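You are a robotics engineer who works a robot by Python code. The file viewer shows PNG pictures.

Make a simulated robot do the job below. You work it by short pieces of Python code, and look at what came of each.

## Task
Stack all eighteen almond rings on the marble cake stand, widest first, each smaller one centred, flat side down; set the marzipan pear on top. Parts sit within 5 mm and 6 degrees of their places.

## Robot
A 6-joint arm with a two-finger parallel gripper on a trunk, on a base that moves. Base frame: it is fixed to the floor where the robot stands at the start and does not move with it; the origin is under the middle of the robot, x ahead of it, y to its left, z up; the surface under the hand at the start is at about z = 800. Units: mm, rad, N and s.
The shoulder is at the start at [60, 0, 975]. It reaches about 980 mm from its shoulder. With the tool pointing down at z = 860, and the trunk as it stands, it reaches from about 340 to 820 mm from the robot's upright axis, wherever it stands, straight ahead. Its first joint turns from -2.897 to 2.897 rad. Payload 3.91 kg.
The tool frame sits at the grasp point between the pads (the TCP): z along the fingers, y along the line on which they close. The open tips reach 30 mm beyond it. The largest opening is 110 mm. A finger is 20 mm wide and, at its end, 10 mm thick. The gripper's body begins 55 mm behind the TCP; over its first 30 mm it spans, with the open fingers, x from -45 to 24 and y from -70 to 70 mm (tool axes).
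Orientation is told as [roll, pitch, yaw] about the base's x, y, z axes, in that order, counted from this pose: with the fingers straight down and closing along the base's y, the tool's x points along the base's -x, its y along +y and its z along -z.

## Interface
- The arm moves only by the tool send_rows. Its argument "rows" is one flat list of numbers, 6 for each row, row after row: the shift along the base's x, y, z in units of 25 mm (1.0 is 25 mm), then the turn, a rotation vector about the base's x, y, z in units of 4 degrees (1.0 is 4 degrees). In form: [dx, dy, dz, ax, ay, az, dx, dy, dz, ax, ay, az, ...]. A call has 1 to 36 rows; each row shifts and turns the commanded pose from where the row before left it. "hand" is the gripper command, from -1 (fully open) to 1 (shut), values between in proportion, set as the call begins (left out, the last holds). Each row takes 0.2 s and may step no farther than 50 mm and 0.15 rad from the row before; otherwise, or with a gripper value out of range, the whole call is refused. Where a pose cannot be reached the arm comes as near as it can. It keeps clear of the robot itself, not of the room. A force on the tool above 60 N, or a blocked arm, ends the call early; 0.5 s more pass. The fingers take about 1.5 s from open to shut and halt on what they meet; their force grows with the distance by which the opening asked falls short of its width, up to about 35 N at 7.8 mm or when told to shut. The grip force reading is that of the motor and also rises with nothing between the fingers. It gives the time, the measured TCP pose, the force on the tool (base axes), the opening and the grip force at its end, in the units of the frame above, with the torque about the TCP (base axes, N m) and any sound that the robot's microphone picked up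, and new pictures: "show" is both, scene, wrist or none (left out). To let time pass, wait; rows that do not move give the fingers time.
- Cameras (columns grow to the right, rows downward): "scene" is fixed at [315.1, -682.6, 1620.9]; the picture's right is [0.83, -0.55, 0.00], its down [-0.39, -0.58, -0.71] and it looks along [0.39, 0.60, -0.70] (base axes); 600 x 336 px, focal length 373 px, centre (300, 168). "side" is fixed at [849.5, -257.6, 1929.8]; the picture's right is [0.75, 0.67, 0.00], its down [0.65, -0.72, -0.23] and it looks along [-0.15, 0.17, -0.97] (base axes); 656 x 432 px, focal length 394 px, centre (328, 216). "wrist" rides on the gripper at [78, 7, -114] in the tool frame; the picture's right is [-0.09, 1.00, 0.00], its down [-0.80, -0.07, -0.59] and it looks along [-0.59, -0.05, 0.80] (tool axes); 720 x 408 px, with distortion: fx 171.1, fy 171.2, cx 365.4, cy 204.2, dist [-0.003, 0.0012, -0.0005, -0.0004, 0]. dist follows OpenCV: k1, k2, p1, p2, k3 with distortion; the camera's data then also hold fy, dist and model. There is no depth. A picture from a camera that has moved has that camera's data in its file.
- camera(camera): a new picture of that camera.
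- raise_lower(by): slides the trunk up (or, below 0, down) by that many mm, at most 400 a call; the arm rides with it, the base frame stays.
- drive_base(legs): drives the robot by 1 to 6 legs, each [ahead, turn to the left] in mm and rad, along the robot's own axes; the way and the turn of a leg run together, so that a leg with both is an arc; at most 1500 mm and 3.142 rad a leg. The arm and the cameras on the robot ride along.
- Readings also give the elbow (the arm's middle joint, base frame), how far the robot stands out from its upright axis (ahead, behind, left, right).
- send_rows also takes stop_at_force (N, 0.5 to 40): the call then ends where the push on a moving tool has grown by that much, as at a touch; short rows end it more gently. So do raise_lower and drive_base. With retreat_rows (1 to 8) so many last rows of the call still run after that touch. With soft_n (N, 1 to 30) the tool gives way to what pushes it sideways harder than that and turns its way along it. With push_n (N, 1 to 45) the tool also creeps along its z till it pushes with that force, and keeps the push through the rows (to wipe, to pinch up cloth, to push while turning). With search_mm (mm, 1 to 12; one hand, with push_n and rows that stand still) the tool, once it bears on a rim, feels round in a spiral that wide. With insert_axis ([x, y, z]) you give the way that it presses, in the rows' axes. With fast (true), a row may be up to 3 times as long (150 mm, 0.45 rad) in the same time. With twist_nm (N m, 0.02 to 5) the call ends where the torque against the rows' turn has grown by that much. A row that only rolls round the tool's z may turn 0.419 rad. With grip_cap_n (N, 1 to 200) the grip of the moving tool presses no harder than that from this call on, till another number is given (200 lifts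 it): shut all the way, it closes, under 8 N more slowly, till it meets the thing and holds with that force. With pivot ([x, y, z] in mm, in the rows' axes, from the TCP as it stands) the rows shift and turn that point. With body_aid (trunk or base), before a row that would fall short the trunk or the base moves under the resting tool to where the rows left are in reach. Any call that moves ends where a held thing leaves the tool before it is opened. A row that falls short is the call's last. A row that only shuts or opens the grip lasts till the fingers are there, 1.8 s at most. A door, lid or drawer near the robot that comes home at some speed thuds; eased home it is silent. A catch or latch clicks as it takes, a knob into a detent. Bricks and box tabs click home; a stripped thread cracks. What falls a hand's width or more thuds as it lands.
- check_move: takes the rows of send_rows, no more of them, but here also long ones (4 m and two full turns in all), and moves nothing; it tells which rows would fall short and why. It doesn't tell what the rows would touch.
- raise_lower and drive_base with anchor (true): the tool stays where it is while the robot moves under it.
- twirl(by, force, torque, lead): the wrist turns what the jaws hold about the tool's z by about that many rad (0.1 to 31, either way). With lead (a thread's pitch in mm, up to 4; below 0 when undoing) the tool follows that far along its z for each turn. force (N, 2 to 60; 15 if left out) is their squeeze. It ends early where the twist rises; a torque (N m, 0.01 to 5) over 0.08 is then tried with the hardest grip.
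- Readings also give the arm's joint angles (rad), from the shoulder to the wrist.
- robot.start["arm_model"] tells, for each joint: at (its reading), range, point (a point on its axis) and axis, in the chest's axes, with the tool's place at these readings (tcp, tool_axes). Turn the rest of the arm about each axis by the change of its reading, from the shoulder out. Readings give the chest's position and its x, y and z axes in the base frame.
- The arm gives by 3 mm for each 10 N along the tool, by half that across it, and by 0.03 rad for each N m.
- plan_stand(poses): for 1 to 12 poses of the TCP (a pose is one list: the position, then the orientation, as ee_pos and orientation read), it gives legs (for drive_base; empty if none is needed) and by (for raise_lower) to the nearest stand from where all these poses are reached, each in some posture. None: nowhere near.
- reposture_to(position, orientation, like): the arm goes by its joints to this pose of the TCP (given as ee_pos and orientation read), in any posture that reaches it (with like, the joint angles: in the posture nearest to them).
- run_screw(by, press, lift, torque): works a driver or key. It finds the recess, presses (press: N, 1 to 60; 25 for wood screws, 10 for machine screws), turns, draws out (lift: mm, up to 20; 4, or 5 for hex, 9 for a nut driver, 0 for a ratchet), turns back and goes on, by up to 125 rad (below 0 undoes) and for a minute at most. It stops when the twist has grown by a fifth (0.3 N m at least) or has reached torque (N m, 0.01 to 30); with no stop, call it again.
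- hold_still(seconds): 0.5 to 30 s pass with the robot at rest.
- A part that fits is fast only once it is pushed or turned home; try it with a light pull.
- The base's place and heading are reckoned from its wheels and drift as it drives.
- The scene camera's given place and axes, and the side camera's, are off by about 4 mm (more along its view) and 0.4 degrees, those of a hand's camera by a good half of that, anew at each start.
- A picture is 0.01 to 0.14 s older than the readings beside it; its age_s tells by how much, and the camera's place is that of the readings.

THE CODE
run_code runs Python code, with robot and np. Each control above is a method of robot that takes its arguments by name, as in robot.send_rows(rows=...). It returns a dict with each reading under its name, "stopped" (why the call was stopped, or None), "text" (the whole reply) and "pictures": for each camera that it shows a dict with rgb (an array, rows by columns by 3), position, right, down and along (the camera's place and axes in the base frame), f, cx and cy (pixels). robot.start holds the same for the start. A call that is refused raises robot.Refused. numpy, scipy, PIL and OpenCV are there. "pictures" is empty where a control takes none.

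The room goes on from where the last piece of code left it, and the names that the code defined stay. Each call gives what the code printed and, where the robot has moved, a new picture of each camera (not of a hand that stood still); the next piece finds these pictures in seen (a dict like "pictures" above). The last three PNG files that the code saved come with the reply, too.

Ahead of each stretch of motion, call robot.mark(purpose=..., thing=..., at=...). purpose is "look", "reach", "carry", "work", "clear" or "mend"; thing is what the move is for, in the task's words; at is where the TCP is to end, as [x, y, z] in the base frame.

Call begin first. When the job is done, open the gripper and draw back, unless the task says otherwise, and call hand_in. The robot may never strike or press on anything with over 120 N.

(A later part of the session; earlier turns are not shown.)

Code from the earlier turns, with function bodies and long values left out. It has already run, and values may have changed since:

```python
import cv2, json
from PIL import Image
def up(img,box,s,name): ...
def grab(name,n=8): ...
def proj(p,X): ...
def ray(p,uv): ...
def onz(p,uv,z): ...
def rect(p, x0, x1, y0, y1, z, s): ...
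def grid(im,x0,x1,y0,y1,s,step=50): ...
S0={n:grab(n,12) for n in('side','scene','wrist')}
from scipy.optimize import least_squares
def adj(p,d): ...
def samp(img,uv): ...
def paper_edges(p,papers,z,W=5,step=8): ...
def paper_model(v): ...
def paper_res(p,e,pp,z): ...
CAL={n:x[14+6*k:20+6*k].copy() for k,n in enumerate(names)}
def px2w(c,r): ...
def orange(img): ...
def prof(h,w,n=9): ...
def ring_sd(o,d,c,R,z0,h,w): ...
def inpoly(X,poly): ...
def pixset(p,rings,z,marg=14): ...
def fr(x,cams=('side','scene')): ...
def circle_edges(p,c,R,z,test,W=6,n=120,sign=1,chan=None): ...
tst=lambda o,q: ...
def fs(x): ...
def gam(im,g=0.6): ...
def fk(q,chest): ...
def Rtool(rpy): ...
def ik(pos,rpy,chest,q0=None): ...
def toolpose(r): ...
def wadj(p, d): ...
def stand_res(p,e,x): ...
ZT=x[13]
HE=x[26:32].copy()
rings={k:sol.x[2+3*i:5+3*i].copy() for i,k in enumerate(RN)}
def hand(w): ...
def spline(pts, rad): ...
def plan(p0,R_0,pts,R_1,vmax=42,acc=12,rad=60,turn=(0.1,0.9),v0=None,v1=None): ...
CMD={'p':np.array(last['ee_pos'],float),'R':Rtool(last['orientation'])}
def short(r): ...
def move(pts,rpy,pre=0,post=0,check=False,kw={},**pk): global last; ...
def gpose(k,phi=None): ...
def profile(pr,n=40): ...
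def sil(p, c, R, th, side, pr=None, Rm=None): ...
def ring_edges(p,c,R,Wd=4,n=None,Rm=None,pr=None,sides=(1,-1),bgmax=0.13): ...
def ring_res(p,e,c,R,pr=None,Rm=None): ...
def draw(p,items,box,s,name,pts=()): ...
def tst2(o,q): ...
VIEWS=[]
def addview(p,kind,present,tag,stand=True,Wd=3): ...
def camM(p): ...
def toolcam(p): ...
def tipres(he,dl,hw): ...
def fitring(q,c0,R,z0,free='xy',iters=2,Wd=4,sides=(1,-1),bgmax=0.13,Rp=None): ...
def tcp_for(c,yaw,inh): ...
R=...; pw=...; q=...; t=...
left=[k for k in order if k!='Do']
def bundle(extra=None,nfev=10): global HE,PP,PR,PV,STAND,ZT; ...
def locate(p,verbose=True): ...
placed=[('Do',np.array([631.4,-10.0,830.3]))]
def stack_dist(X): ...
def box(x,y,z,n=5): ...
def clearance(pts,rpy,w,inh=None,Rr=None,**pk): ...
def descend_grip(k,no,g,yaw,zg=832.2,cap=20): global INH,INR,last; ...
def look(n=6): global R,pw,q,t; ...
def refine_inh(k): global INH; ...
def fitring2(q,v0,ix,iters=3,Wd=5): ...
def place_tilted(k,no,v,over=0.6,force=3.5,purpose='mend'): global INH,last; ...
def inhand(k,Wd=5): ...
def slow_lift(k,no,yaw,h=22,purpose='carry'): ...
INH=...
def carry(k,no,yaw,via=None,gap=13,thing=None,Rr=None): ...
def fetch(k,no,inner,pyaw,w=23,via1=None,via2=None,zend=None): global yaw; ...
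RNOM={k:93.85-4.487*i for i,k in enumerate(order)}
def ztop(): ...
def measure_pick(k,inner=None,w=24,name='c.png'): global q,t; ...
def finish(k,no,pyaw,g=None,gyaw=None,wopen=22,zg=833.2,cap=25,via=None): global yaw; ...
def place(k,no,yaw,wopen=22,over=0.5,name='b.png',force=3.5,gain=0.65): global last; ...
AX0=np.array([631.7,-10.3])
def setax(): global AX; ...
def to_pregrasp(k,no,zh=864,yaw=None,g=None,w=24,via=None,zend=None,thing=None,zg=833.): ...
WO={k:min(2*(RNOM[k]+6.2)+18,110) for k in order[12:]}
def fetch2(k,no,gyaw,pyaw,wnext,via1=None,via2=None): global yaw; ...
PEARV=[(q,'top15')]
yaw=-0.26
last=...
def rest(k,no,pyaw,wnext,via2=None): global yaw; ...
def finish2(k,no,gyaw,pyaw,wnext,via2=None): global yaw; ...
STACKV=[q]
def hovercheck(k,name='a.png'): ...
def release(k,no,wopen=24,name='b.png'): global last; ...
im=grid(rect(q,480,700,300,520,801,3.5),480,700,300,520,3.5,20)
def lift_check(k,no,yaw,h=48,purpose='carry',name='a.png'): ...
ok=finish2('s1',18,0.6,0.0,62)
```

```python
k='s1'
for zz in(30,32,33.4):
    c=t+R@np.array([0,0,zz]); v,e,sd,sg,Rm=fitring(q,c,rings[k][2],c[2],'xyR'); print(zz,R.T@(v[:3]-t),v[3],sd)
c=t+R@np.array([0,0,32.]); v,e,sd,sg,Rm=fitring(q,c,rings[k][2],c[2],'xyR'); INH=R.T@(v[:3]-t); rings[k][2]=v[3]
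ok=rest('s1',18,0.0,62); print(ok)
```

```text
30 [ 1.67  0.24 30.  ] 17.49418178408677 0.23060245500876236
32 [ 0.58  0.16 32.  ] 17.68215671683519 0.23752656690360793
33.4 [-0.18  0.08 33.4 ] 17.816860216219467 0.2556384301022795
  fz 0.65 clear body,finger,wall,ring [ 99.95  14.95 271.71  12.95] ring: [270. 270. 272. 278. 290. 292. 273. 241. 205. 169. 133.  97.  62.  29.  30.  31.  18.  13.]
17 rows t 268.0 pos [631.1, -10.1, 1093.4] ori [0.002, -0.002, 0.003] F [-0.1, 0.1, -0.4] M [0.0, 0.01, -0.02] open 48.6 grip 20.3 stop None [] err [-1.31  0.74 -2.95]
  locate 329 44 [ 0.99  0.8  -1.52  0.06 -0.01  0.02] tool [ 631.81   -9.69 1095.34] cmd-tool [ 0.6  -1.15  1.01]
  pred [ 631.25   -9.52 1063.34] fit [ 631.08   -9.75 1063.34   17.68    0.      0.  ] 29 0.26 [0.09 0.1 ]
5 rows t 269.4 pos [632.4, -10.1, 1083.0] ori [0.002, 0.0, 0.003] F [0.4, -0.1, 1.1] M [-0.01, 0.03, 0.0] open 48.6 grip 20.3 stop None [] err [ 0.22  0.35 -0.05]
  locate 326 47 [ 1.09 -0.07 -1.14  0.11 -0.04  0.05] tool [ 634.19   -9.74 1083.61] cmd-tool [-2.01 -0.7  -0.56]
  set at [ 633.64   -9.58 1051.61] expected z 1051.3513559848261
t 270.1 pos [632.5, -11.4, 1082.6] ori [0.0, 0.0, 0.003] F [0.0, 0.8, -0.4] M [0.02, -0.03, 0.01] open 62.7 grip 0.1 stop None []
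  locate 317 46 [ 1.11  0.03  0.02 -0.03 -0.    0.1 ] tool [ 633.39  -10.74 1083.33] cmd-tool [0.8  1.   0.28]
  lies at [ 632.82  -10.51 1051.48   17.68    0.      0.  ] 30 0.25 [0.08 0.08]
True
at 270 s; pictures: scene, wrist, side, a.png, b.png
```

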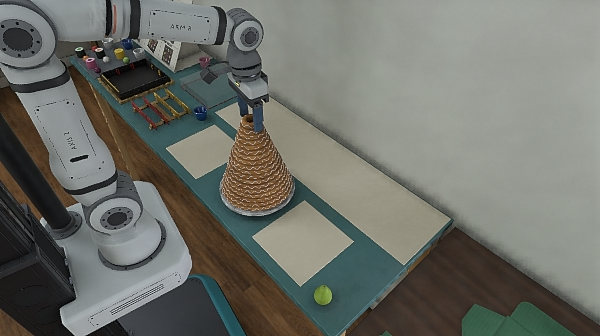

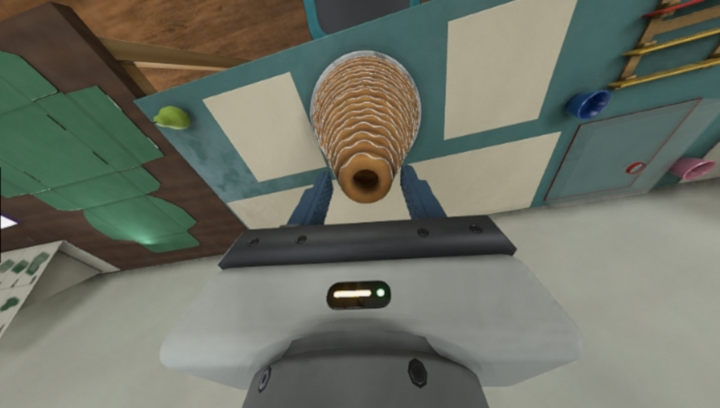

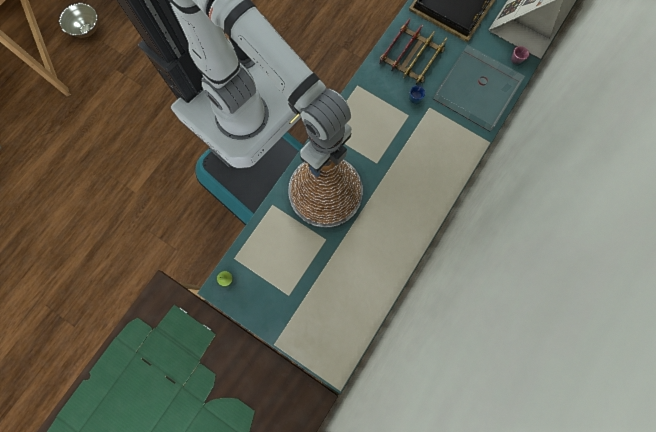

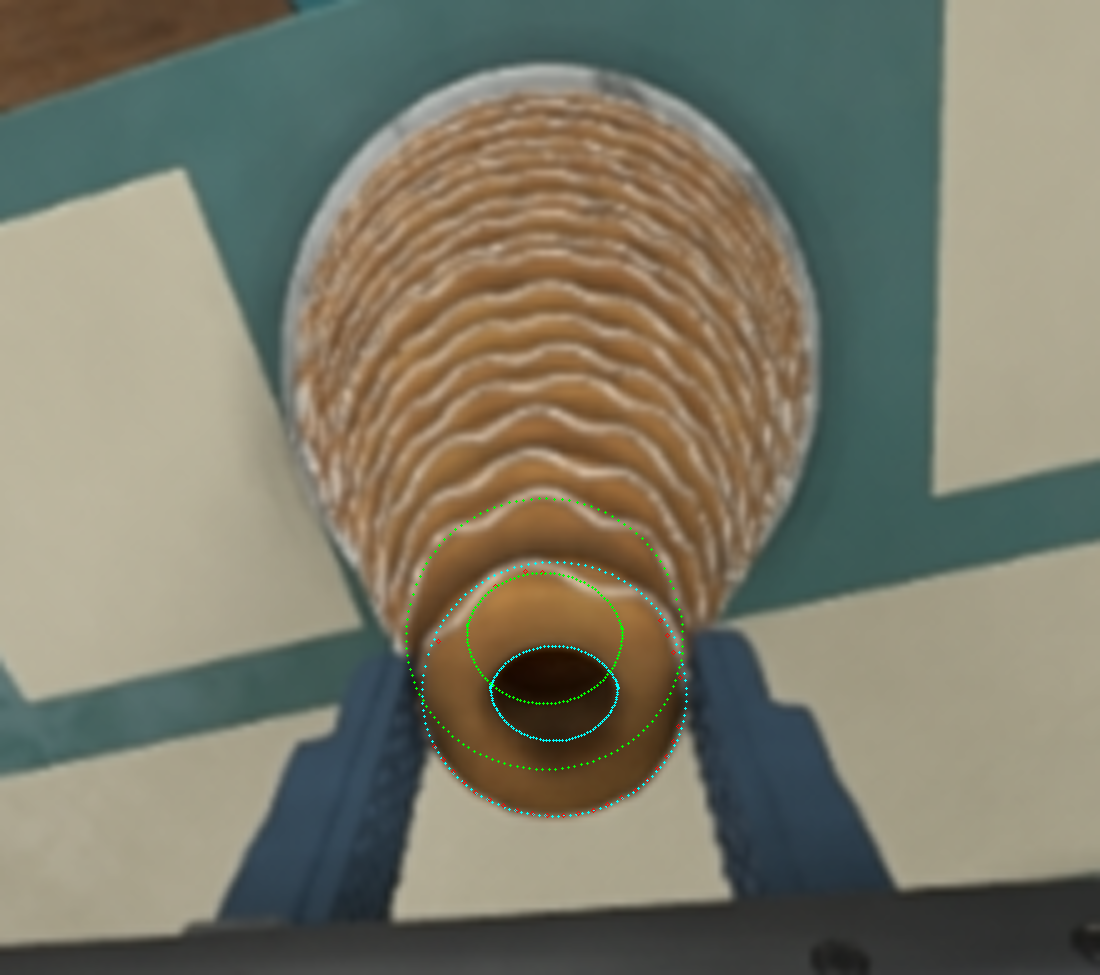

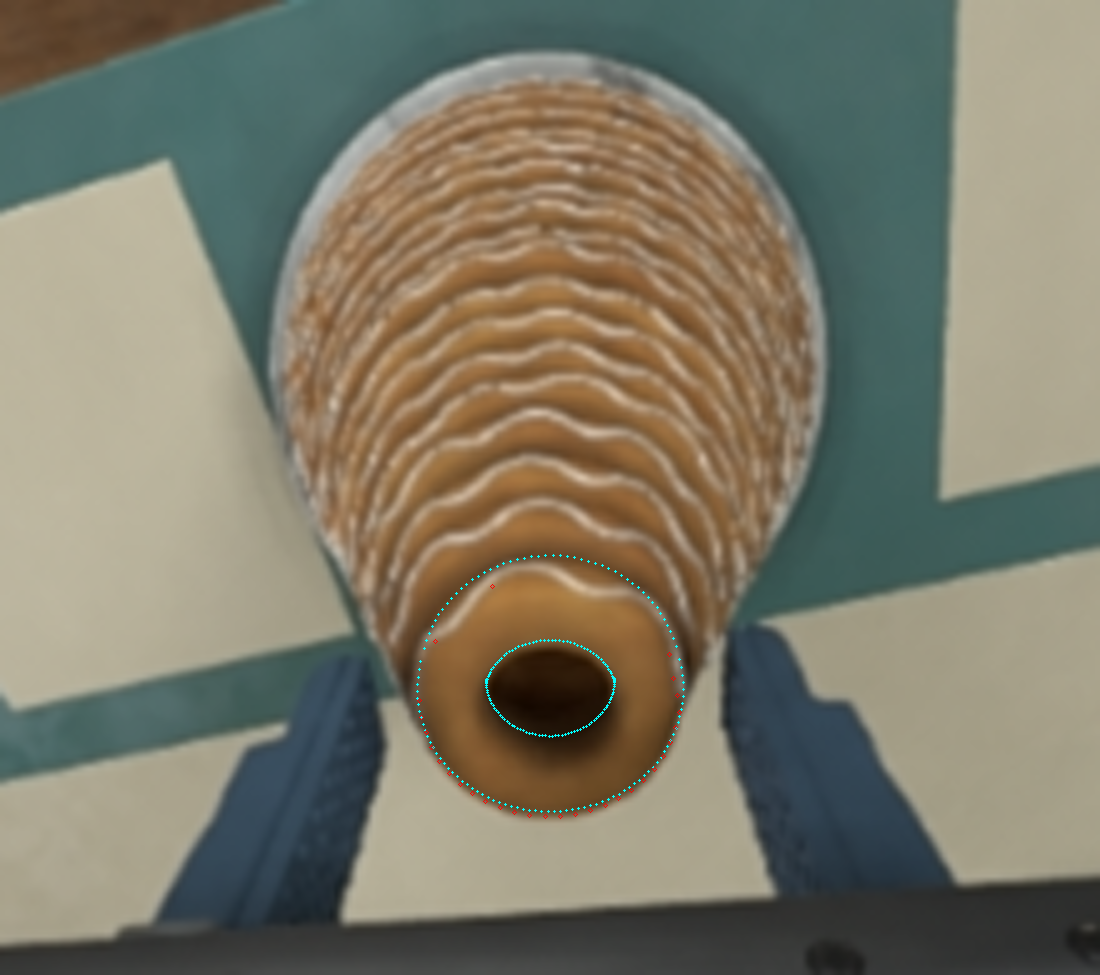

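```python
PEARV.append((q,'top18'))
vw={v['tag']:adj(wadj(v['p'],HE),v['dd']) for v in VIEWS if v['kind']=='wrist'}
pv=[adj(S0['side'],CAL['side']),adj(S0['scene'],CAL['scene']),vw['w0'],vw['w1'],PEARV[0][0],PEARV[-1][0]]
ZS=np.array([0,2,5,9,14,20,26,32,38,44,50,55,58.]); 
def green(col): 
    col=col.astype(np.float32); return (col[...,1]-col[...,2])/(col.sum(-1)+10)
def pear_sd(o,d,c,z0,rs,H):
    zz=np.linspace(0,H,50); rr=np.interp(zz,ZS/58*H,rs)
    tt=((z0+zz)[None]-o[2])/d[:,2:3]; 
    return (np.hypot(o[0]+d[:,0:1]*tt-c[0],o[1]+d[:,1:2]*tt-c[1])-rr).min(1)
def pear_data(p,c,z0,m=22):
    u=proj(p,np.array([[c[0],c[1],z0],[c[0],c[1],z0+62]])); s=p['f']/((np.r_[c[:2],z0+20]-p['position'])@p['along'])*m*1.9
    x0,y0=np.maximum(u.min(0)-s,0).astype(int); x1,y1=np.minimum(u.max(0)+s,np.array(p['rgb'].shape[1::-1])-1).astype(int)
    U,V=np.meshgrid(np.arange(x0,x1),np.arange(y0,y1)); uv=np.stack([U,V],-1).reshape(-1,2); col=p['rgb'][uv[:,1],uv[:,0]]
    gr=green(col); d=ray(p,uv.astype(float)); keep=(d[:,2]<-.1)
    keep&=~((col[:,1]-col[:,0])/(col.sum(1)+10)>0.14)|(gr<0.04)
    return d[keep],np.clip((gr[keep]-0.02)/0.2,0,1),(x0,y0,x1,y1),1/(p['f']/((np.r_[c[:2],z0+20]-p['position'])@p['along']))
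c0=np.array([587,-387.]); PD=[pear_data(p,c0,ZT) for p in pv]
rs0=np.array([10,14,17.5,20,21,20.5,18,14,11,9,7,4.5,1.])
def fp(x):
    r=[]
    for p,(d,m,_,mm) in zip(pv,PD):
        sd=pear_sd(p['position'],d,x[:2],ZT,x[3:],x[2]); r.append(1/(1+np.exp(np.clip(sd/(0.45*mm),-30,30)))-m)
    r.append(np.diff(x[3:],2)*0.15); r.append((x[3:]-rs0)*.03)
    return np.concatenate(r)
s=least_squares(fp,np.r_[c0,58,rs0],loss='soft_l1',f_scale=.3); print(s.x[:3]); print(np.c_[ZS/58*s.x[2],s.x[3:]].T); PEAR=s.x.copy()
def pear_tile(p,c,z0,bx,size=420):
    x0,y0,x1,y1=bx; sc=size/max(x1-x0,y1-y0); im=cv2.resize(np.clip(p['rgb'][y0:y1,x0:x1],0,255).astype(np.uint8),None,fx=sc,fy=sc,interpolation=cv2.INTER_CUBIC)
    U,V=np.meshgrid((np.arange(im.shape[1])+.5)/sc-.5+x0,(np.arange(im.shape[0])+.5)/sc-.5+y0); d=ray(p,np.stack([U,V],-1).reshape(-1,2))
    m=(pear_sd(p['position'],d,c,z0,PEAR[3:],PEAR[2])<0).reshape(U.shape).astype(np.uint8)
    cv2.drawContours(im,cv2.findContours(m,cv2.RETR_LIST,cv2.CHAIN_APPROX_NONE)[0],-1,(255,0,255),1)
    o=np.zeros((size,size,3),np.uint8); o[:min(size,im.shape[0]),:min(size,im.shape[1])]=im[:size,:size]; return o
T=[pear_tile(p,PEAR[:2],ZT,d[2]) for p,d in zip(pv,PD)]
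Image.fromarray(np.vstack([np.hstack(T[:3]),np.hstack(T[3:])])).save('a.png')
```

```text
[ 590.76 -385.42   63.01]
[[ 0.    2.17  5.43  9.78 15.21 21.73 28.24 34.76 41.28 47.8  54.32 59.75 63.01]
 [ 9.98 11.89 14.62 17.65 20.   19.69 18.69 15.2  11.69  9.46  7.31  3.32  1.5 ]]
at 270 s; pictures: a.png
```

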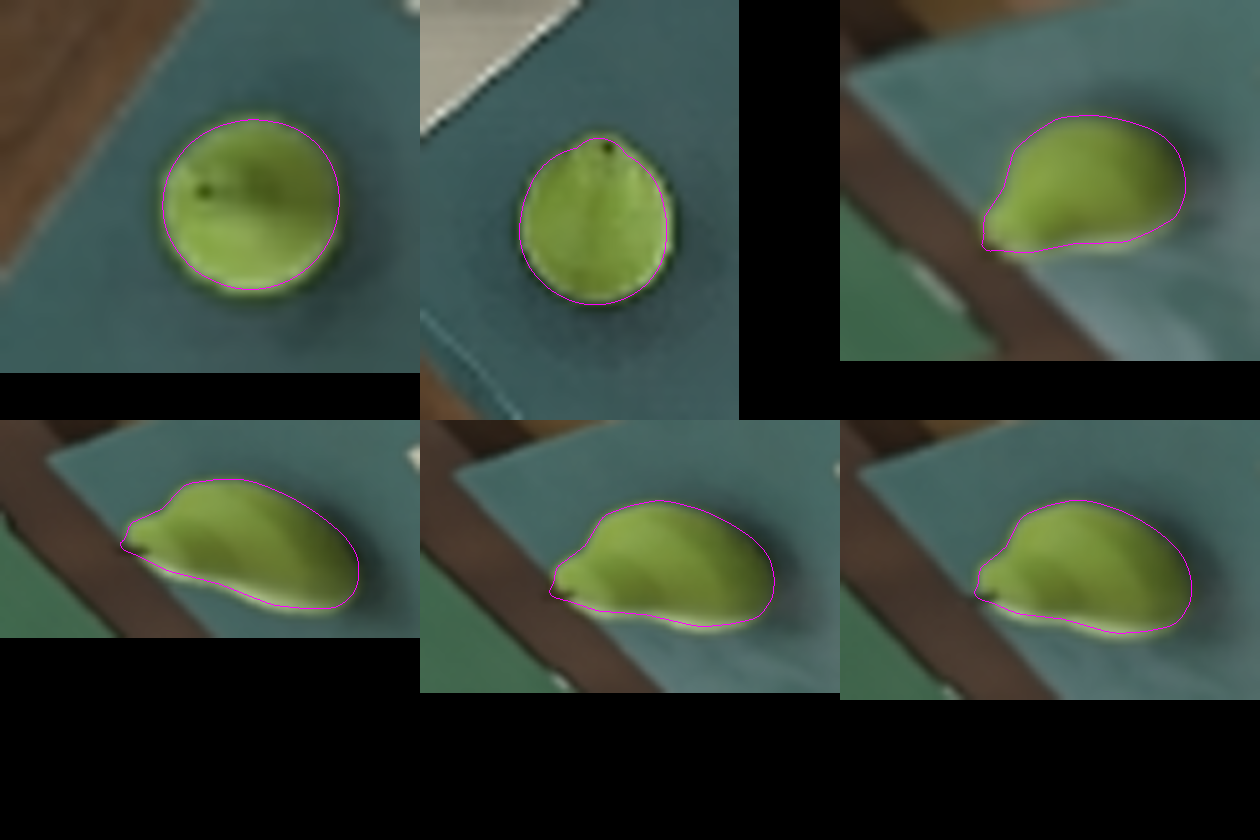

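```python
ok=to_pregrasp('pear',19,g=PEAR[:2],yaw=0.0,w=62,zh=884,thing='marzipan pear',zg=838.)
look(8); print(ok)
pv2=pv+[q]; PD2=PD+[pear_data(q,PEAR[:2],ZT)]
d,m,bx,mm=PD2[-1]
s=least_squares(lambda x:1/(1+np.exp(np.clip((pear_sd(q['position'],d,x[:2],ZT,PEAR[3:],PEAR[2])-x[2])/(0.6*mm),-30,30)))-m,[PEAR[0],PEAR[1],0.5],loss='soft_l1',f_scale=.3); print(s.x)
Image.fromarray(pear_tile(q,s.x[:2],ZT,bx,900)).save('a.png'); STACKV.append(q)
```

```text
fz 0.85 clear body,wall [ 73.78 279.46] fingers [  3.   7.  18.  34.  29.  51.  90. 130. 170. 211. 250. 275. 272. 258. 241. 231. 226. 225.]
17 rows t 273.9 pos [590.6, -384.9, 881.9] ori [0.002, 0.0, 0.003] F [0.1, -0.6, 0.2] M [0.01, 0.0, 0.02] open 62.7 grip 0.1 stop None [] err [-0.16  0.52 -2.1 ]
  locate 91 4 [-0.67  0.36 -0.81 -0.01  0.06  0.03] tool [ 590.92 -383.78  882.57] cmd-tool [-0.16 -1.64  1.43]
True
[ 591.66 -385.95    0.44]
at 274 s; pictures: scene, wrist, side, a.png
```

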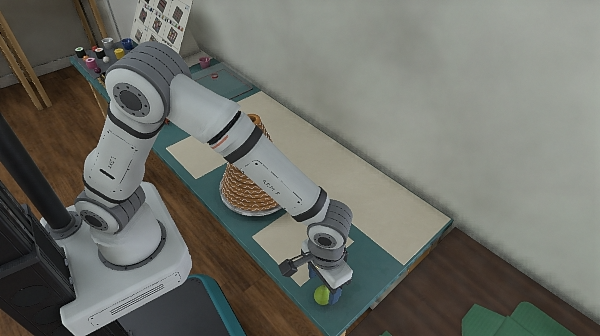

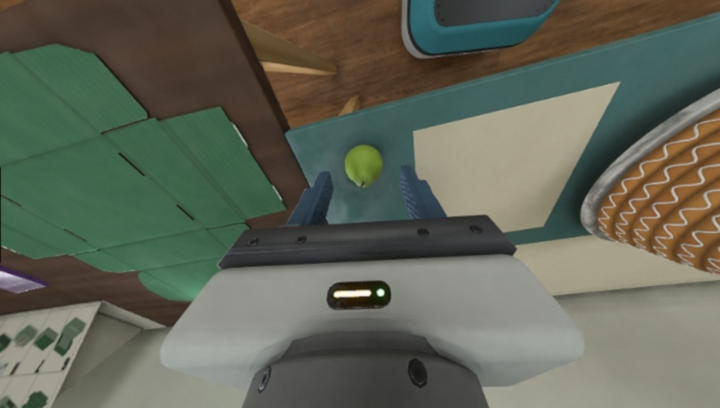

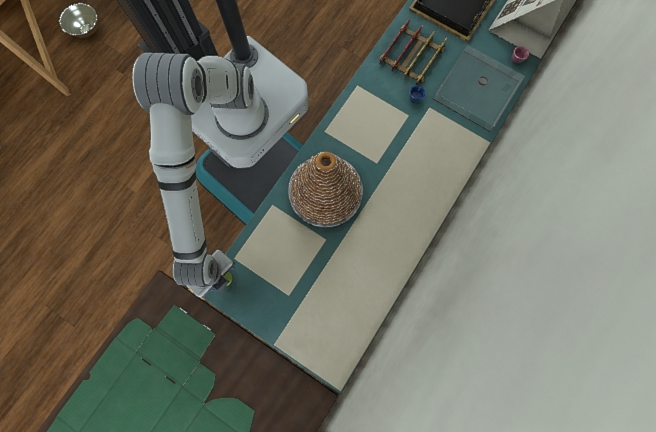

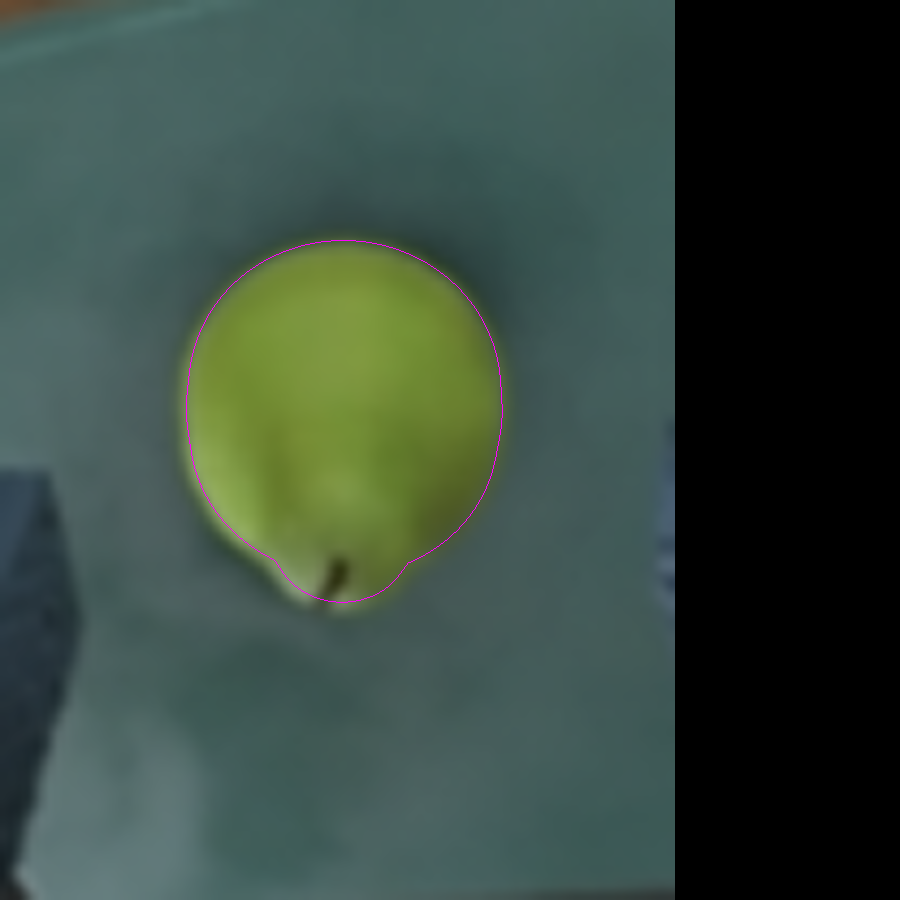

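```python
pc=np.array([591.4,-385.9]); tg=np.r_[pc,837.]; yaw=0.0
robot.mark(purpose='reach',thing='marzipan pear',at=tg.tolist())
r=move([[tg[0],tg[1],tg[2]+30],tg],[0,0,yaw],rad=8,vmax=10,acc=5,kw=dict(stop_at_force=5))
def fitpear(c,z0):
    d,m,bx,mm=pear_data(q,c,z0)
    s=least_squares(lambda x:1/(1+np.exp(np.clip((pear_sd(q['position'],d,x[:2],z0,PEAR[3:],PEAR[2])-x[2])/(0.6*mm),-30,30)))-m,[c[0],c[1],0.5],loss='soft_l1',f_scale=.3)
    return s.x,bx
if not r['stopped']:
    r=robot.send_rows(rows=[0]*6,hand=1,grip_cap_n=16); last=r; print(short(r))
    look(8); pg=pw; x,bx=fitpear(pc,ZT); INH=R.T@(np.r_[x[:2],ZT]-t); print(x,INH); T1=pear_tile(q,x[:2],ZT,bx,600)
    w0=r['opening']
    if 34<w0<46 and r['grip_force']>8:
        robot.mark(purpose='carry',thing='marzipan pear',at=(t+[0,0,48]).tolist())
        dz=np.array([1.5,2.5,3,3,3,3.5,4.5,6,8,8,5]); rows=np.zeros((len(dz),6)); rows[:,2]=dz/25
        r=robot.send_rows(rows=rows.ravel().tolist()); last=r; print(short(r)); CMD['p']=CMD['p']+[0,0,48]
        look(8); c=t+R@INH; x,bx=fitpear(c[:2],c[2]); print(c,x)
        Image.fromarray(np.hstack([T1,pear_tile(q,c[:2],c[2],bx,600)])).save('a.png')
```

```text
7 rows t 276.3 pos [589.7, -387.6, 837.6] ori [0.002, 0.0, 0.003] F [0.6, 0.5, 0.0] M [0.01, 0.01, 0.05] open 62.7 grip 0.1 stop None [] err [-1.7 -1.7  0.6]
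t 278.1 pos [589.9, -387.6, 837.9] ori [0.002, 0.0, 0.003] F [-1.2, -0.2, 1.9] M [0.01, 0.0, 0.01] open 38.9 grip 13.7 stop None []
  locate 102 1 [ 0.47  0.28 -0.38 -0.   -0.03 -0.02] tool [ 591.16 -386.68  838.33] cmd-tool [ 0.24  0.78 -1.33]
[ 590.99 -386.6    -0.01] [ 0.13  0.05 37.91]
t 280.6 pos [590.9, -388.9, 885.5] ori [0.0, 0.0, 0.003] F [-0.9, -0.1, -0.8] M [0.03, -0.01, -0.02] open 38.9 grip 13.2 stop None []
  locate 103 3 [-1.32  0.93  0.28  0.03  0.01  0.04] tool [ 590.73 -387.64  885.93] cmd-tool [0.43 0.95 0.4 ]
[ 590.58 -387.59  848.02] [ 590.74 -387.59   -0.26]
at 281 s; pictures: scene, wrist, side, a.png
```

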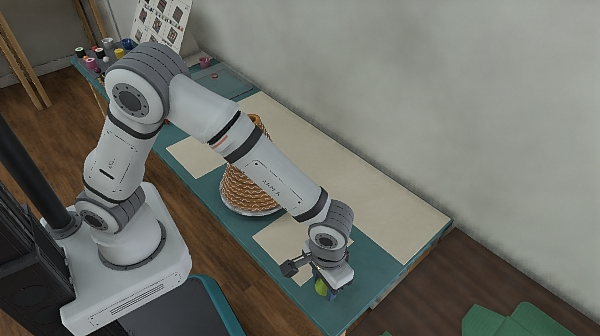

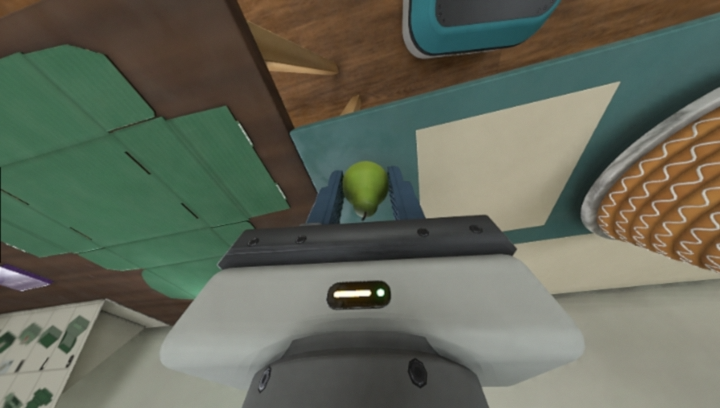

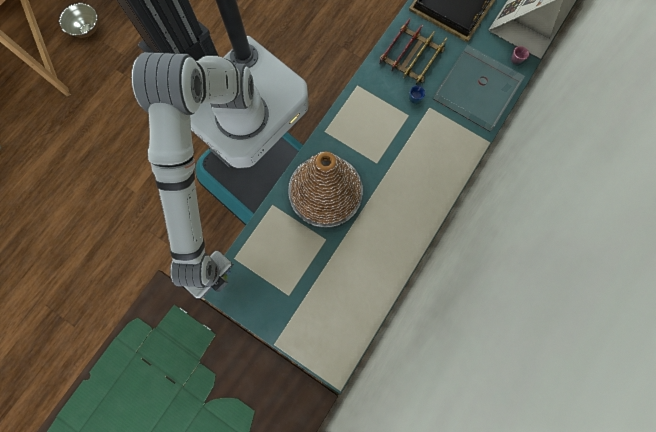

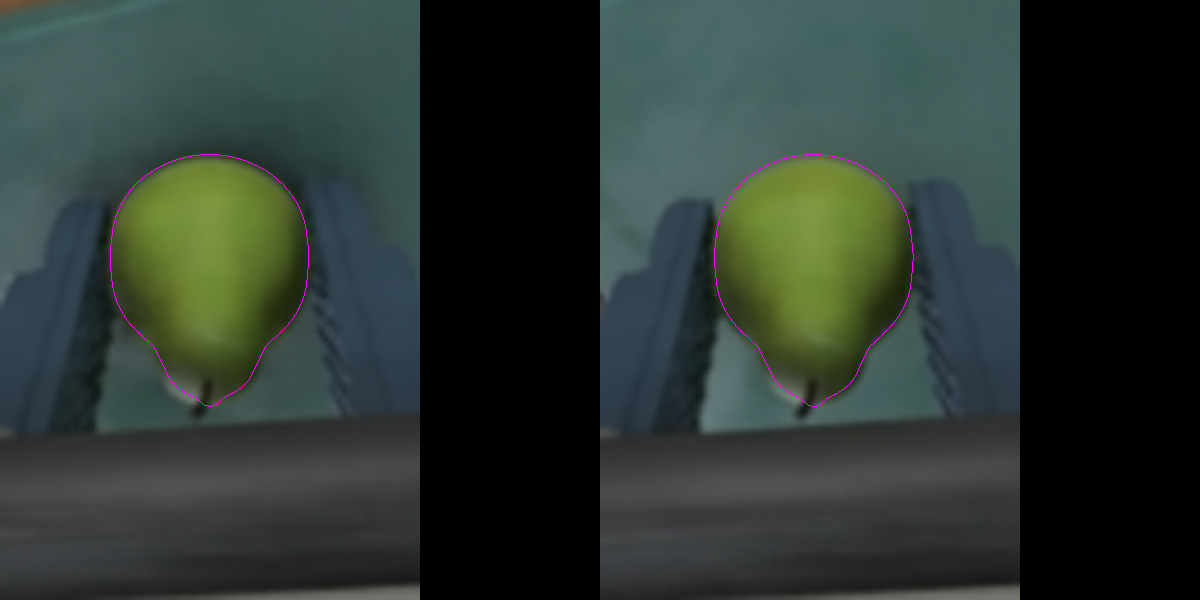

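```python
print(placed[-1],ztop())
AX=np.array([632.7,-10.3])
ok=carry('pear',19,0.0,thing='marzipan pear',Rr=14); print(ok)
look(8); c=t+R@INH; x,bx=fitpear(c[:2],c[2]); print(c,x)
T1=pear_tile(q,c[:2],c[2],bx,700)
ps=grab('scene',8); b=cv2.resize(np.clip(ps['rgb'][85:155,215:285],0,255).astype(np.uint8),(700,700),interpolation=cv2.INTER_CUBIC)
Image.fromarray(np.hstack([T1,b])).save('a.png')
```

```text
('s1', array([ 633.23,  -10.04, 1051.55])) 1064.4244417357072
  fz 0.5 clear body,finger,wall,ring [ 94.33  20.79 279.96  12.88] ring: [251. 251. 254. 259. 266. 261. 240. 210. 179. 148. 117.  86.  55.  25.  26.  30.  18.  13.]
17 rows t 284.4 pos [633.1, -10.3, 1114.5] ori [0.002, 0.0, 0.003] F [-0.4, -0.4, 0.8] M [0.01, -0.02, 0.0] open 38.9 grip 13.0 stop None [] err [ 0.27  0.05 -0.84]
True
  locate 336 43 [ 0.5  -0.1  -0.39 -0.01 -0.03  0.03] tool [ 634.55   -9.8  1115.96] cmd-tool [-1.72 -0.55 -0.62]
[ 634.4    -9.73 1078.05] [633.52  -9.77   0.49]
at 284 s; pictures: scene, wrist, side, a.png
```

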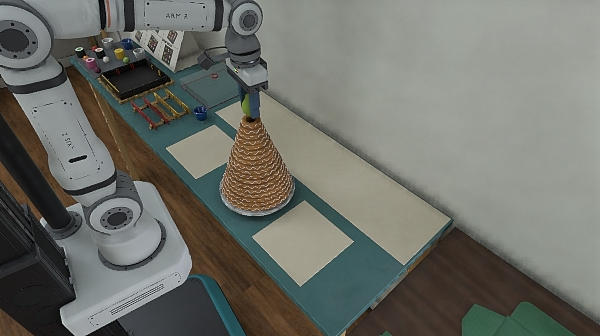

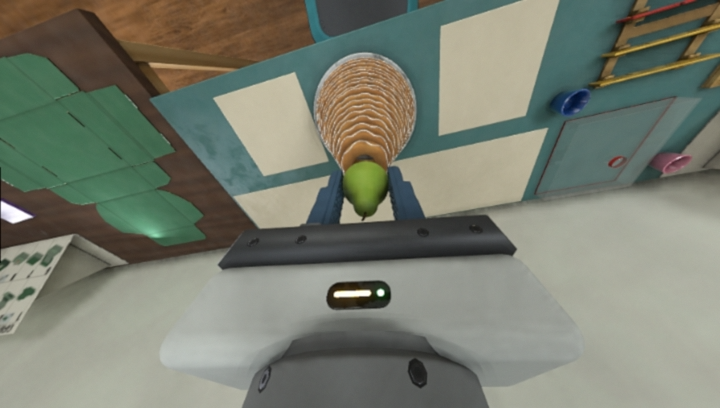

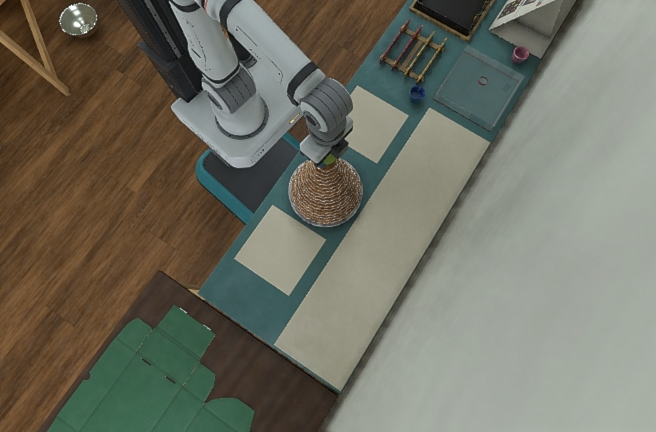

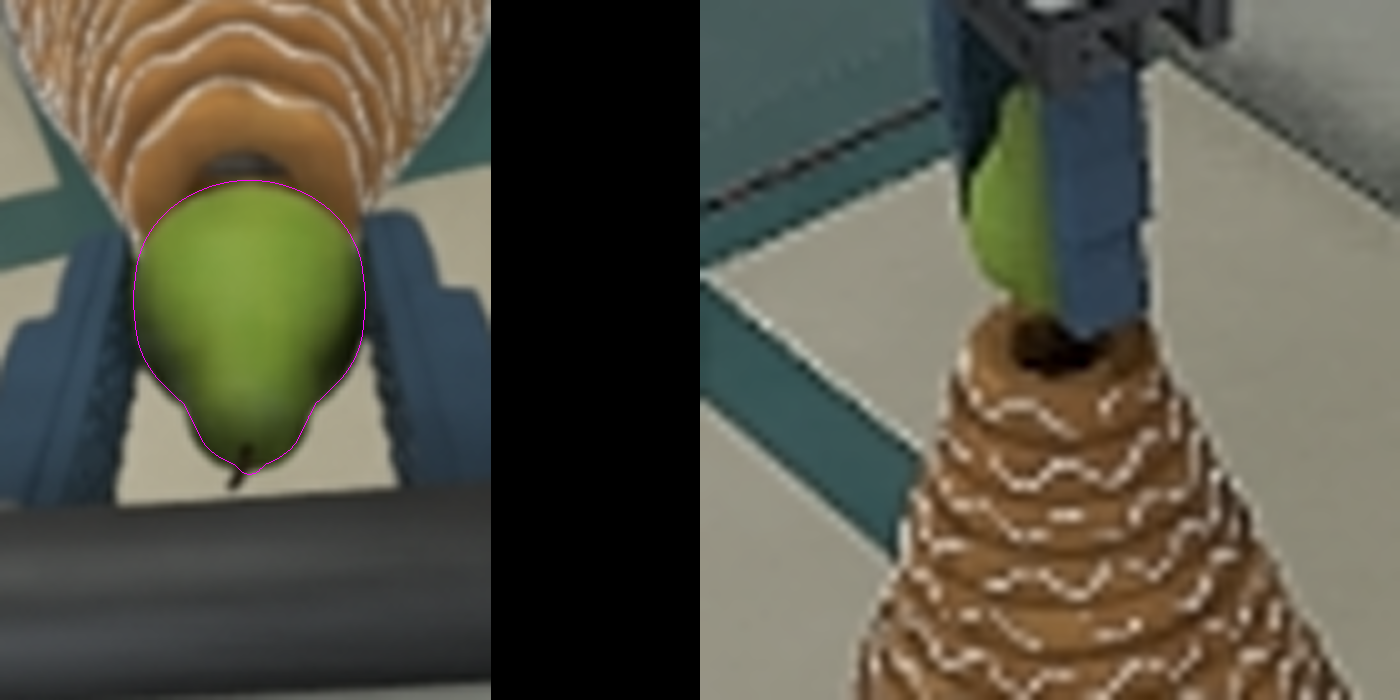

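```python
dxy=(AX-np.array([634.0,-9.75]))*0.75
dz=np.array([4,4,2.5,1.5,1,1,1,1]); rows=np.zeros((len(dz),6)); rows[:,2]=-dz/25; rows[0,:2]=dxy*.6/25; rows[1,:2]=dxy*.4/25
tg=t+np.r_[dxy,-dz.sum()]
robot.mark(purpose='carry',thing='marzipan pear',at=tg.tolist())
r=robot.send_rows(rows=rows.ravel().tolist(),stop_at_force=3); last=r; print(short(r)); CMD['p']=tg
look(8); c=t+R@INH; x,bx=fitpear(c[:2],c[2]); print(c,x,ztop())
T1=pear_tile(q,c[:2],c[2],bx,700)
ps=grab('scene',8); b=cv2.resize(np.clip(ps['rgb'][85:155,215:285],0,255).astype(np.uint8),(700,700),interpolation=cv2.INTER_CUBIC)
Image.fromarray(np.hstack([T1,b])).save('a.png')
```

```text
t 286.4 pos [631.4, -11.8, 1099.0] ori [0.002, 0.0, 0.003] F [0.4, 0.4, -0.3] M [-0.01, 0.0, -0.03] open 38.9 grip 13.3 stop None []
  locate 332 41 [ 0.36  0.54 -0.39  0.12 -0.01  0.02] tool [ 632.78  -10.67 1099.11] cmd-tool [0.79 0.45 0.85]
[ 632.65  -10.6  1061.2 ] [631.   -10.57   0.76] 1064.4244417357072
at 286 s; pictures: scene, wrist, side, a.png
```

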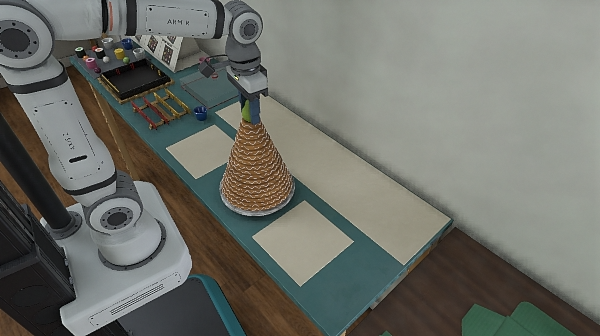

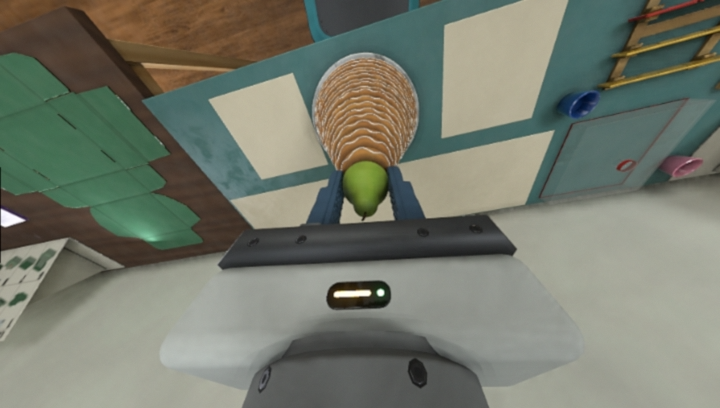

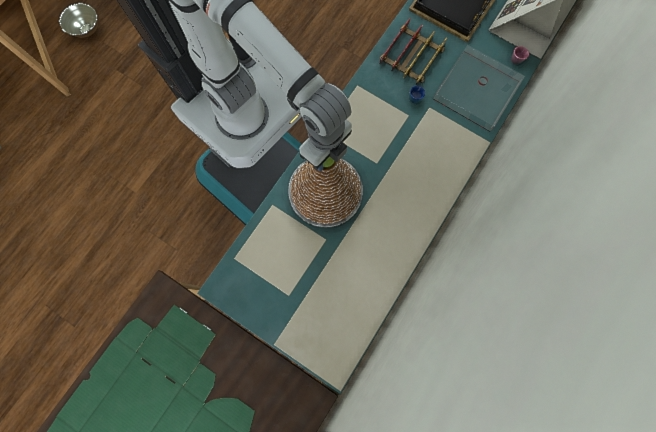

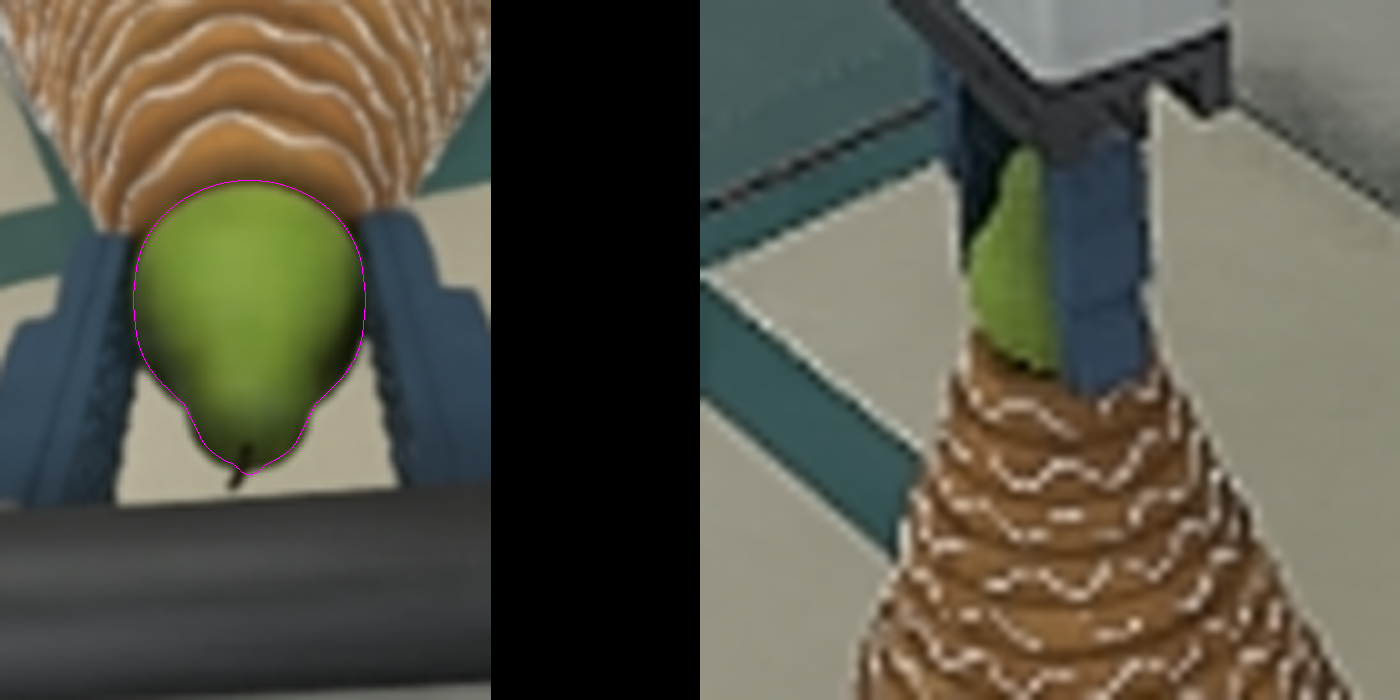

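```python
rows=np.zeros((6,6)); rows[:,2]=-0.6/25; rows[:2,1]=0.15/25
tg=t+np.r_[0,0.3,-3.6]
robot.mark(purpose='carry',thing='marzipan pear',at=tg.tolist())
r=robot.send_rows(rows=rows.ravel().tolist(),stop_at_force=2.5); last=r; print(short(r)); CMD['p']=tg
look(8); c=t+R@INH; d,m,bx,mm=pear_data(q,c[:2],c[2]); print(c,ztop(),'tips',t[2]-30)
T1=pear_tile(q,c[:2],c[2],bx,700)
ps=grab('scene',8); b=cv2.resize(np.clip(ps['rgb'][85:155,215:285],0,255).astype(np.uint8),(700,700),interpolation=cv2.INTER_CUBIC)
Image.fromarray(np.hstack([T1,b])).save('a.png')
```

```text
t 287.8 pos [631.8, -11.2, 1095.8] ori [0.002, 0.0, 0.003] F [0.8, -0.6, -0.2] M [0.04, 0.01, -0.03] open 38.9 grip 13.2 stop None []
  locate 331 45 [ 0.37 -0.08 -0.52  0.01  0.    0.  ] tool [ 633.    -10.5  1096.99] cmd-tool [-0.21  0.13 -1.48]
[ 632.87  -10.43 1059.07] 1064.4244417357072 tips 1066.9866093009703
at 288 s; pictures: scene, wrist, side, a.png
```

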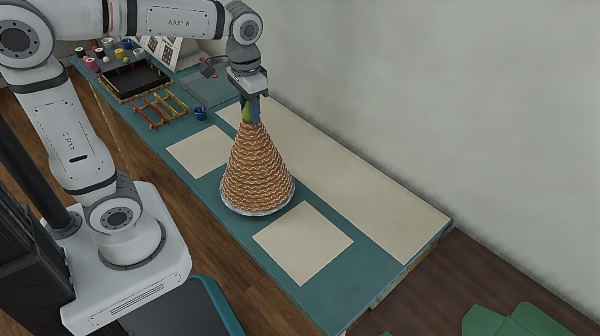

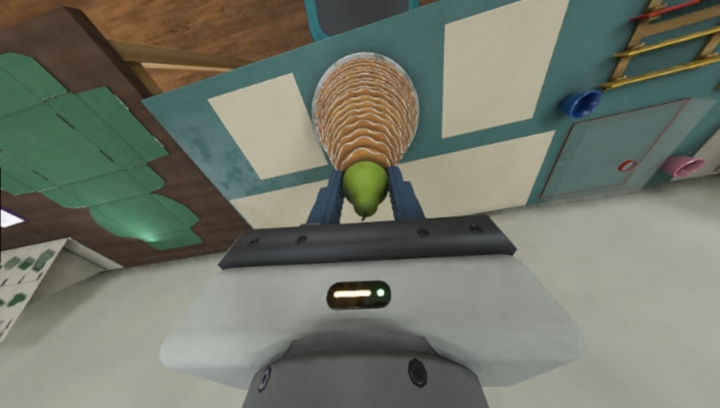

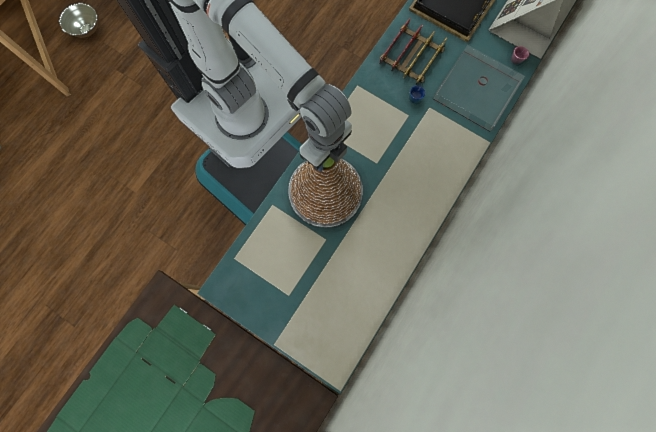

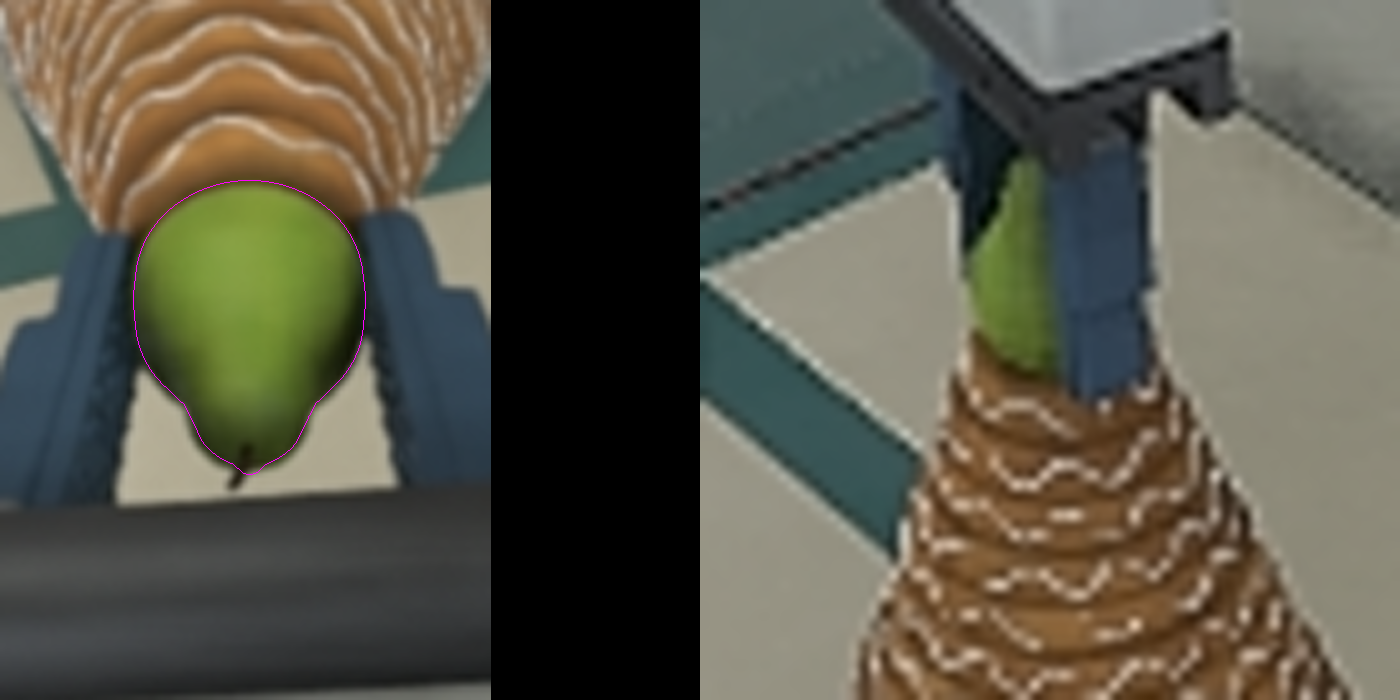

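```python
rows=np.zeros((5,6)); rows[:,2]=-0.55/25
tg=t+np.r_[0,0,-2.75]
robot.mark(purpose='carry',thing='marzipan pear',at=tg.tolist())
r=robot.send_rows(rows=rows.ravel().tolist(),stop_at_force=2.5); last=r; print(short(r)); CMD['p']=tg
look(8); c=t+R@INH; d,m,bx,mm=pear_data(q,c[:2],c[2]); print(c,ztop(),'tips',t[2]-30)
T1=pear_tile(q,c[:2],c[2],bx,700)
ps=grab('scene',8); b=cv2.resize(np.clip(ps['rgb'][85:155,215:285],0,255).astype(np.uint8),(700,700),interpolation=cv2.INTER_CUBIC)
Image.fromarray(np.hstack([T1,b])).save('a.png')
```

```text
t 289.4 pos [632.3, -11.9, 1092.9] ori [0.002, 0.0, 0.003] F [0.0, 0.4, 0.5] M [-0.03, -0.02, 0.03] open 38.9 grip 13.7 stop stopped in row 5: the force on the tool changed by as much as was asked; the commanded pose now lies on the row's line, as far along as the tool got []
  locate 332 44 [ 2.1  -0.11  0.24  0.04  0.   -0.04] tool [ 632.53  -11.18 1094.42] cmd-tool [ 0.46  0.68 -0.18]
[ 632.44  -11.13 1056.5 ] 1064.4244417357072 tips 1064.416272336915
at 289 s; pictures: scene, wrist, side, a.png
```

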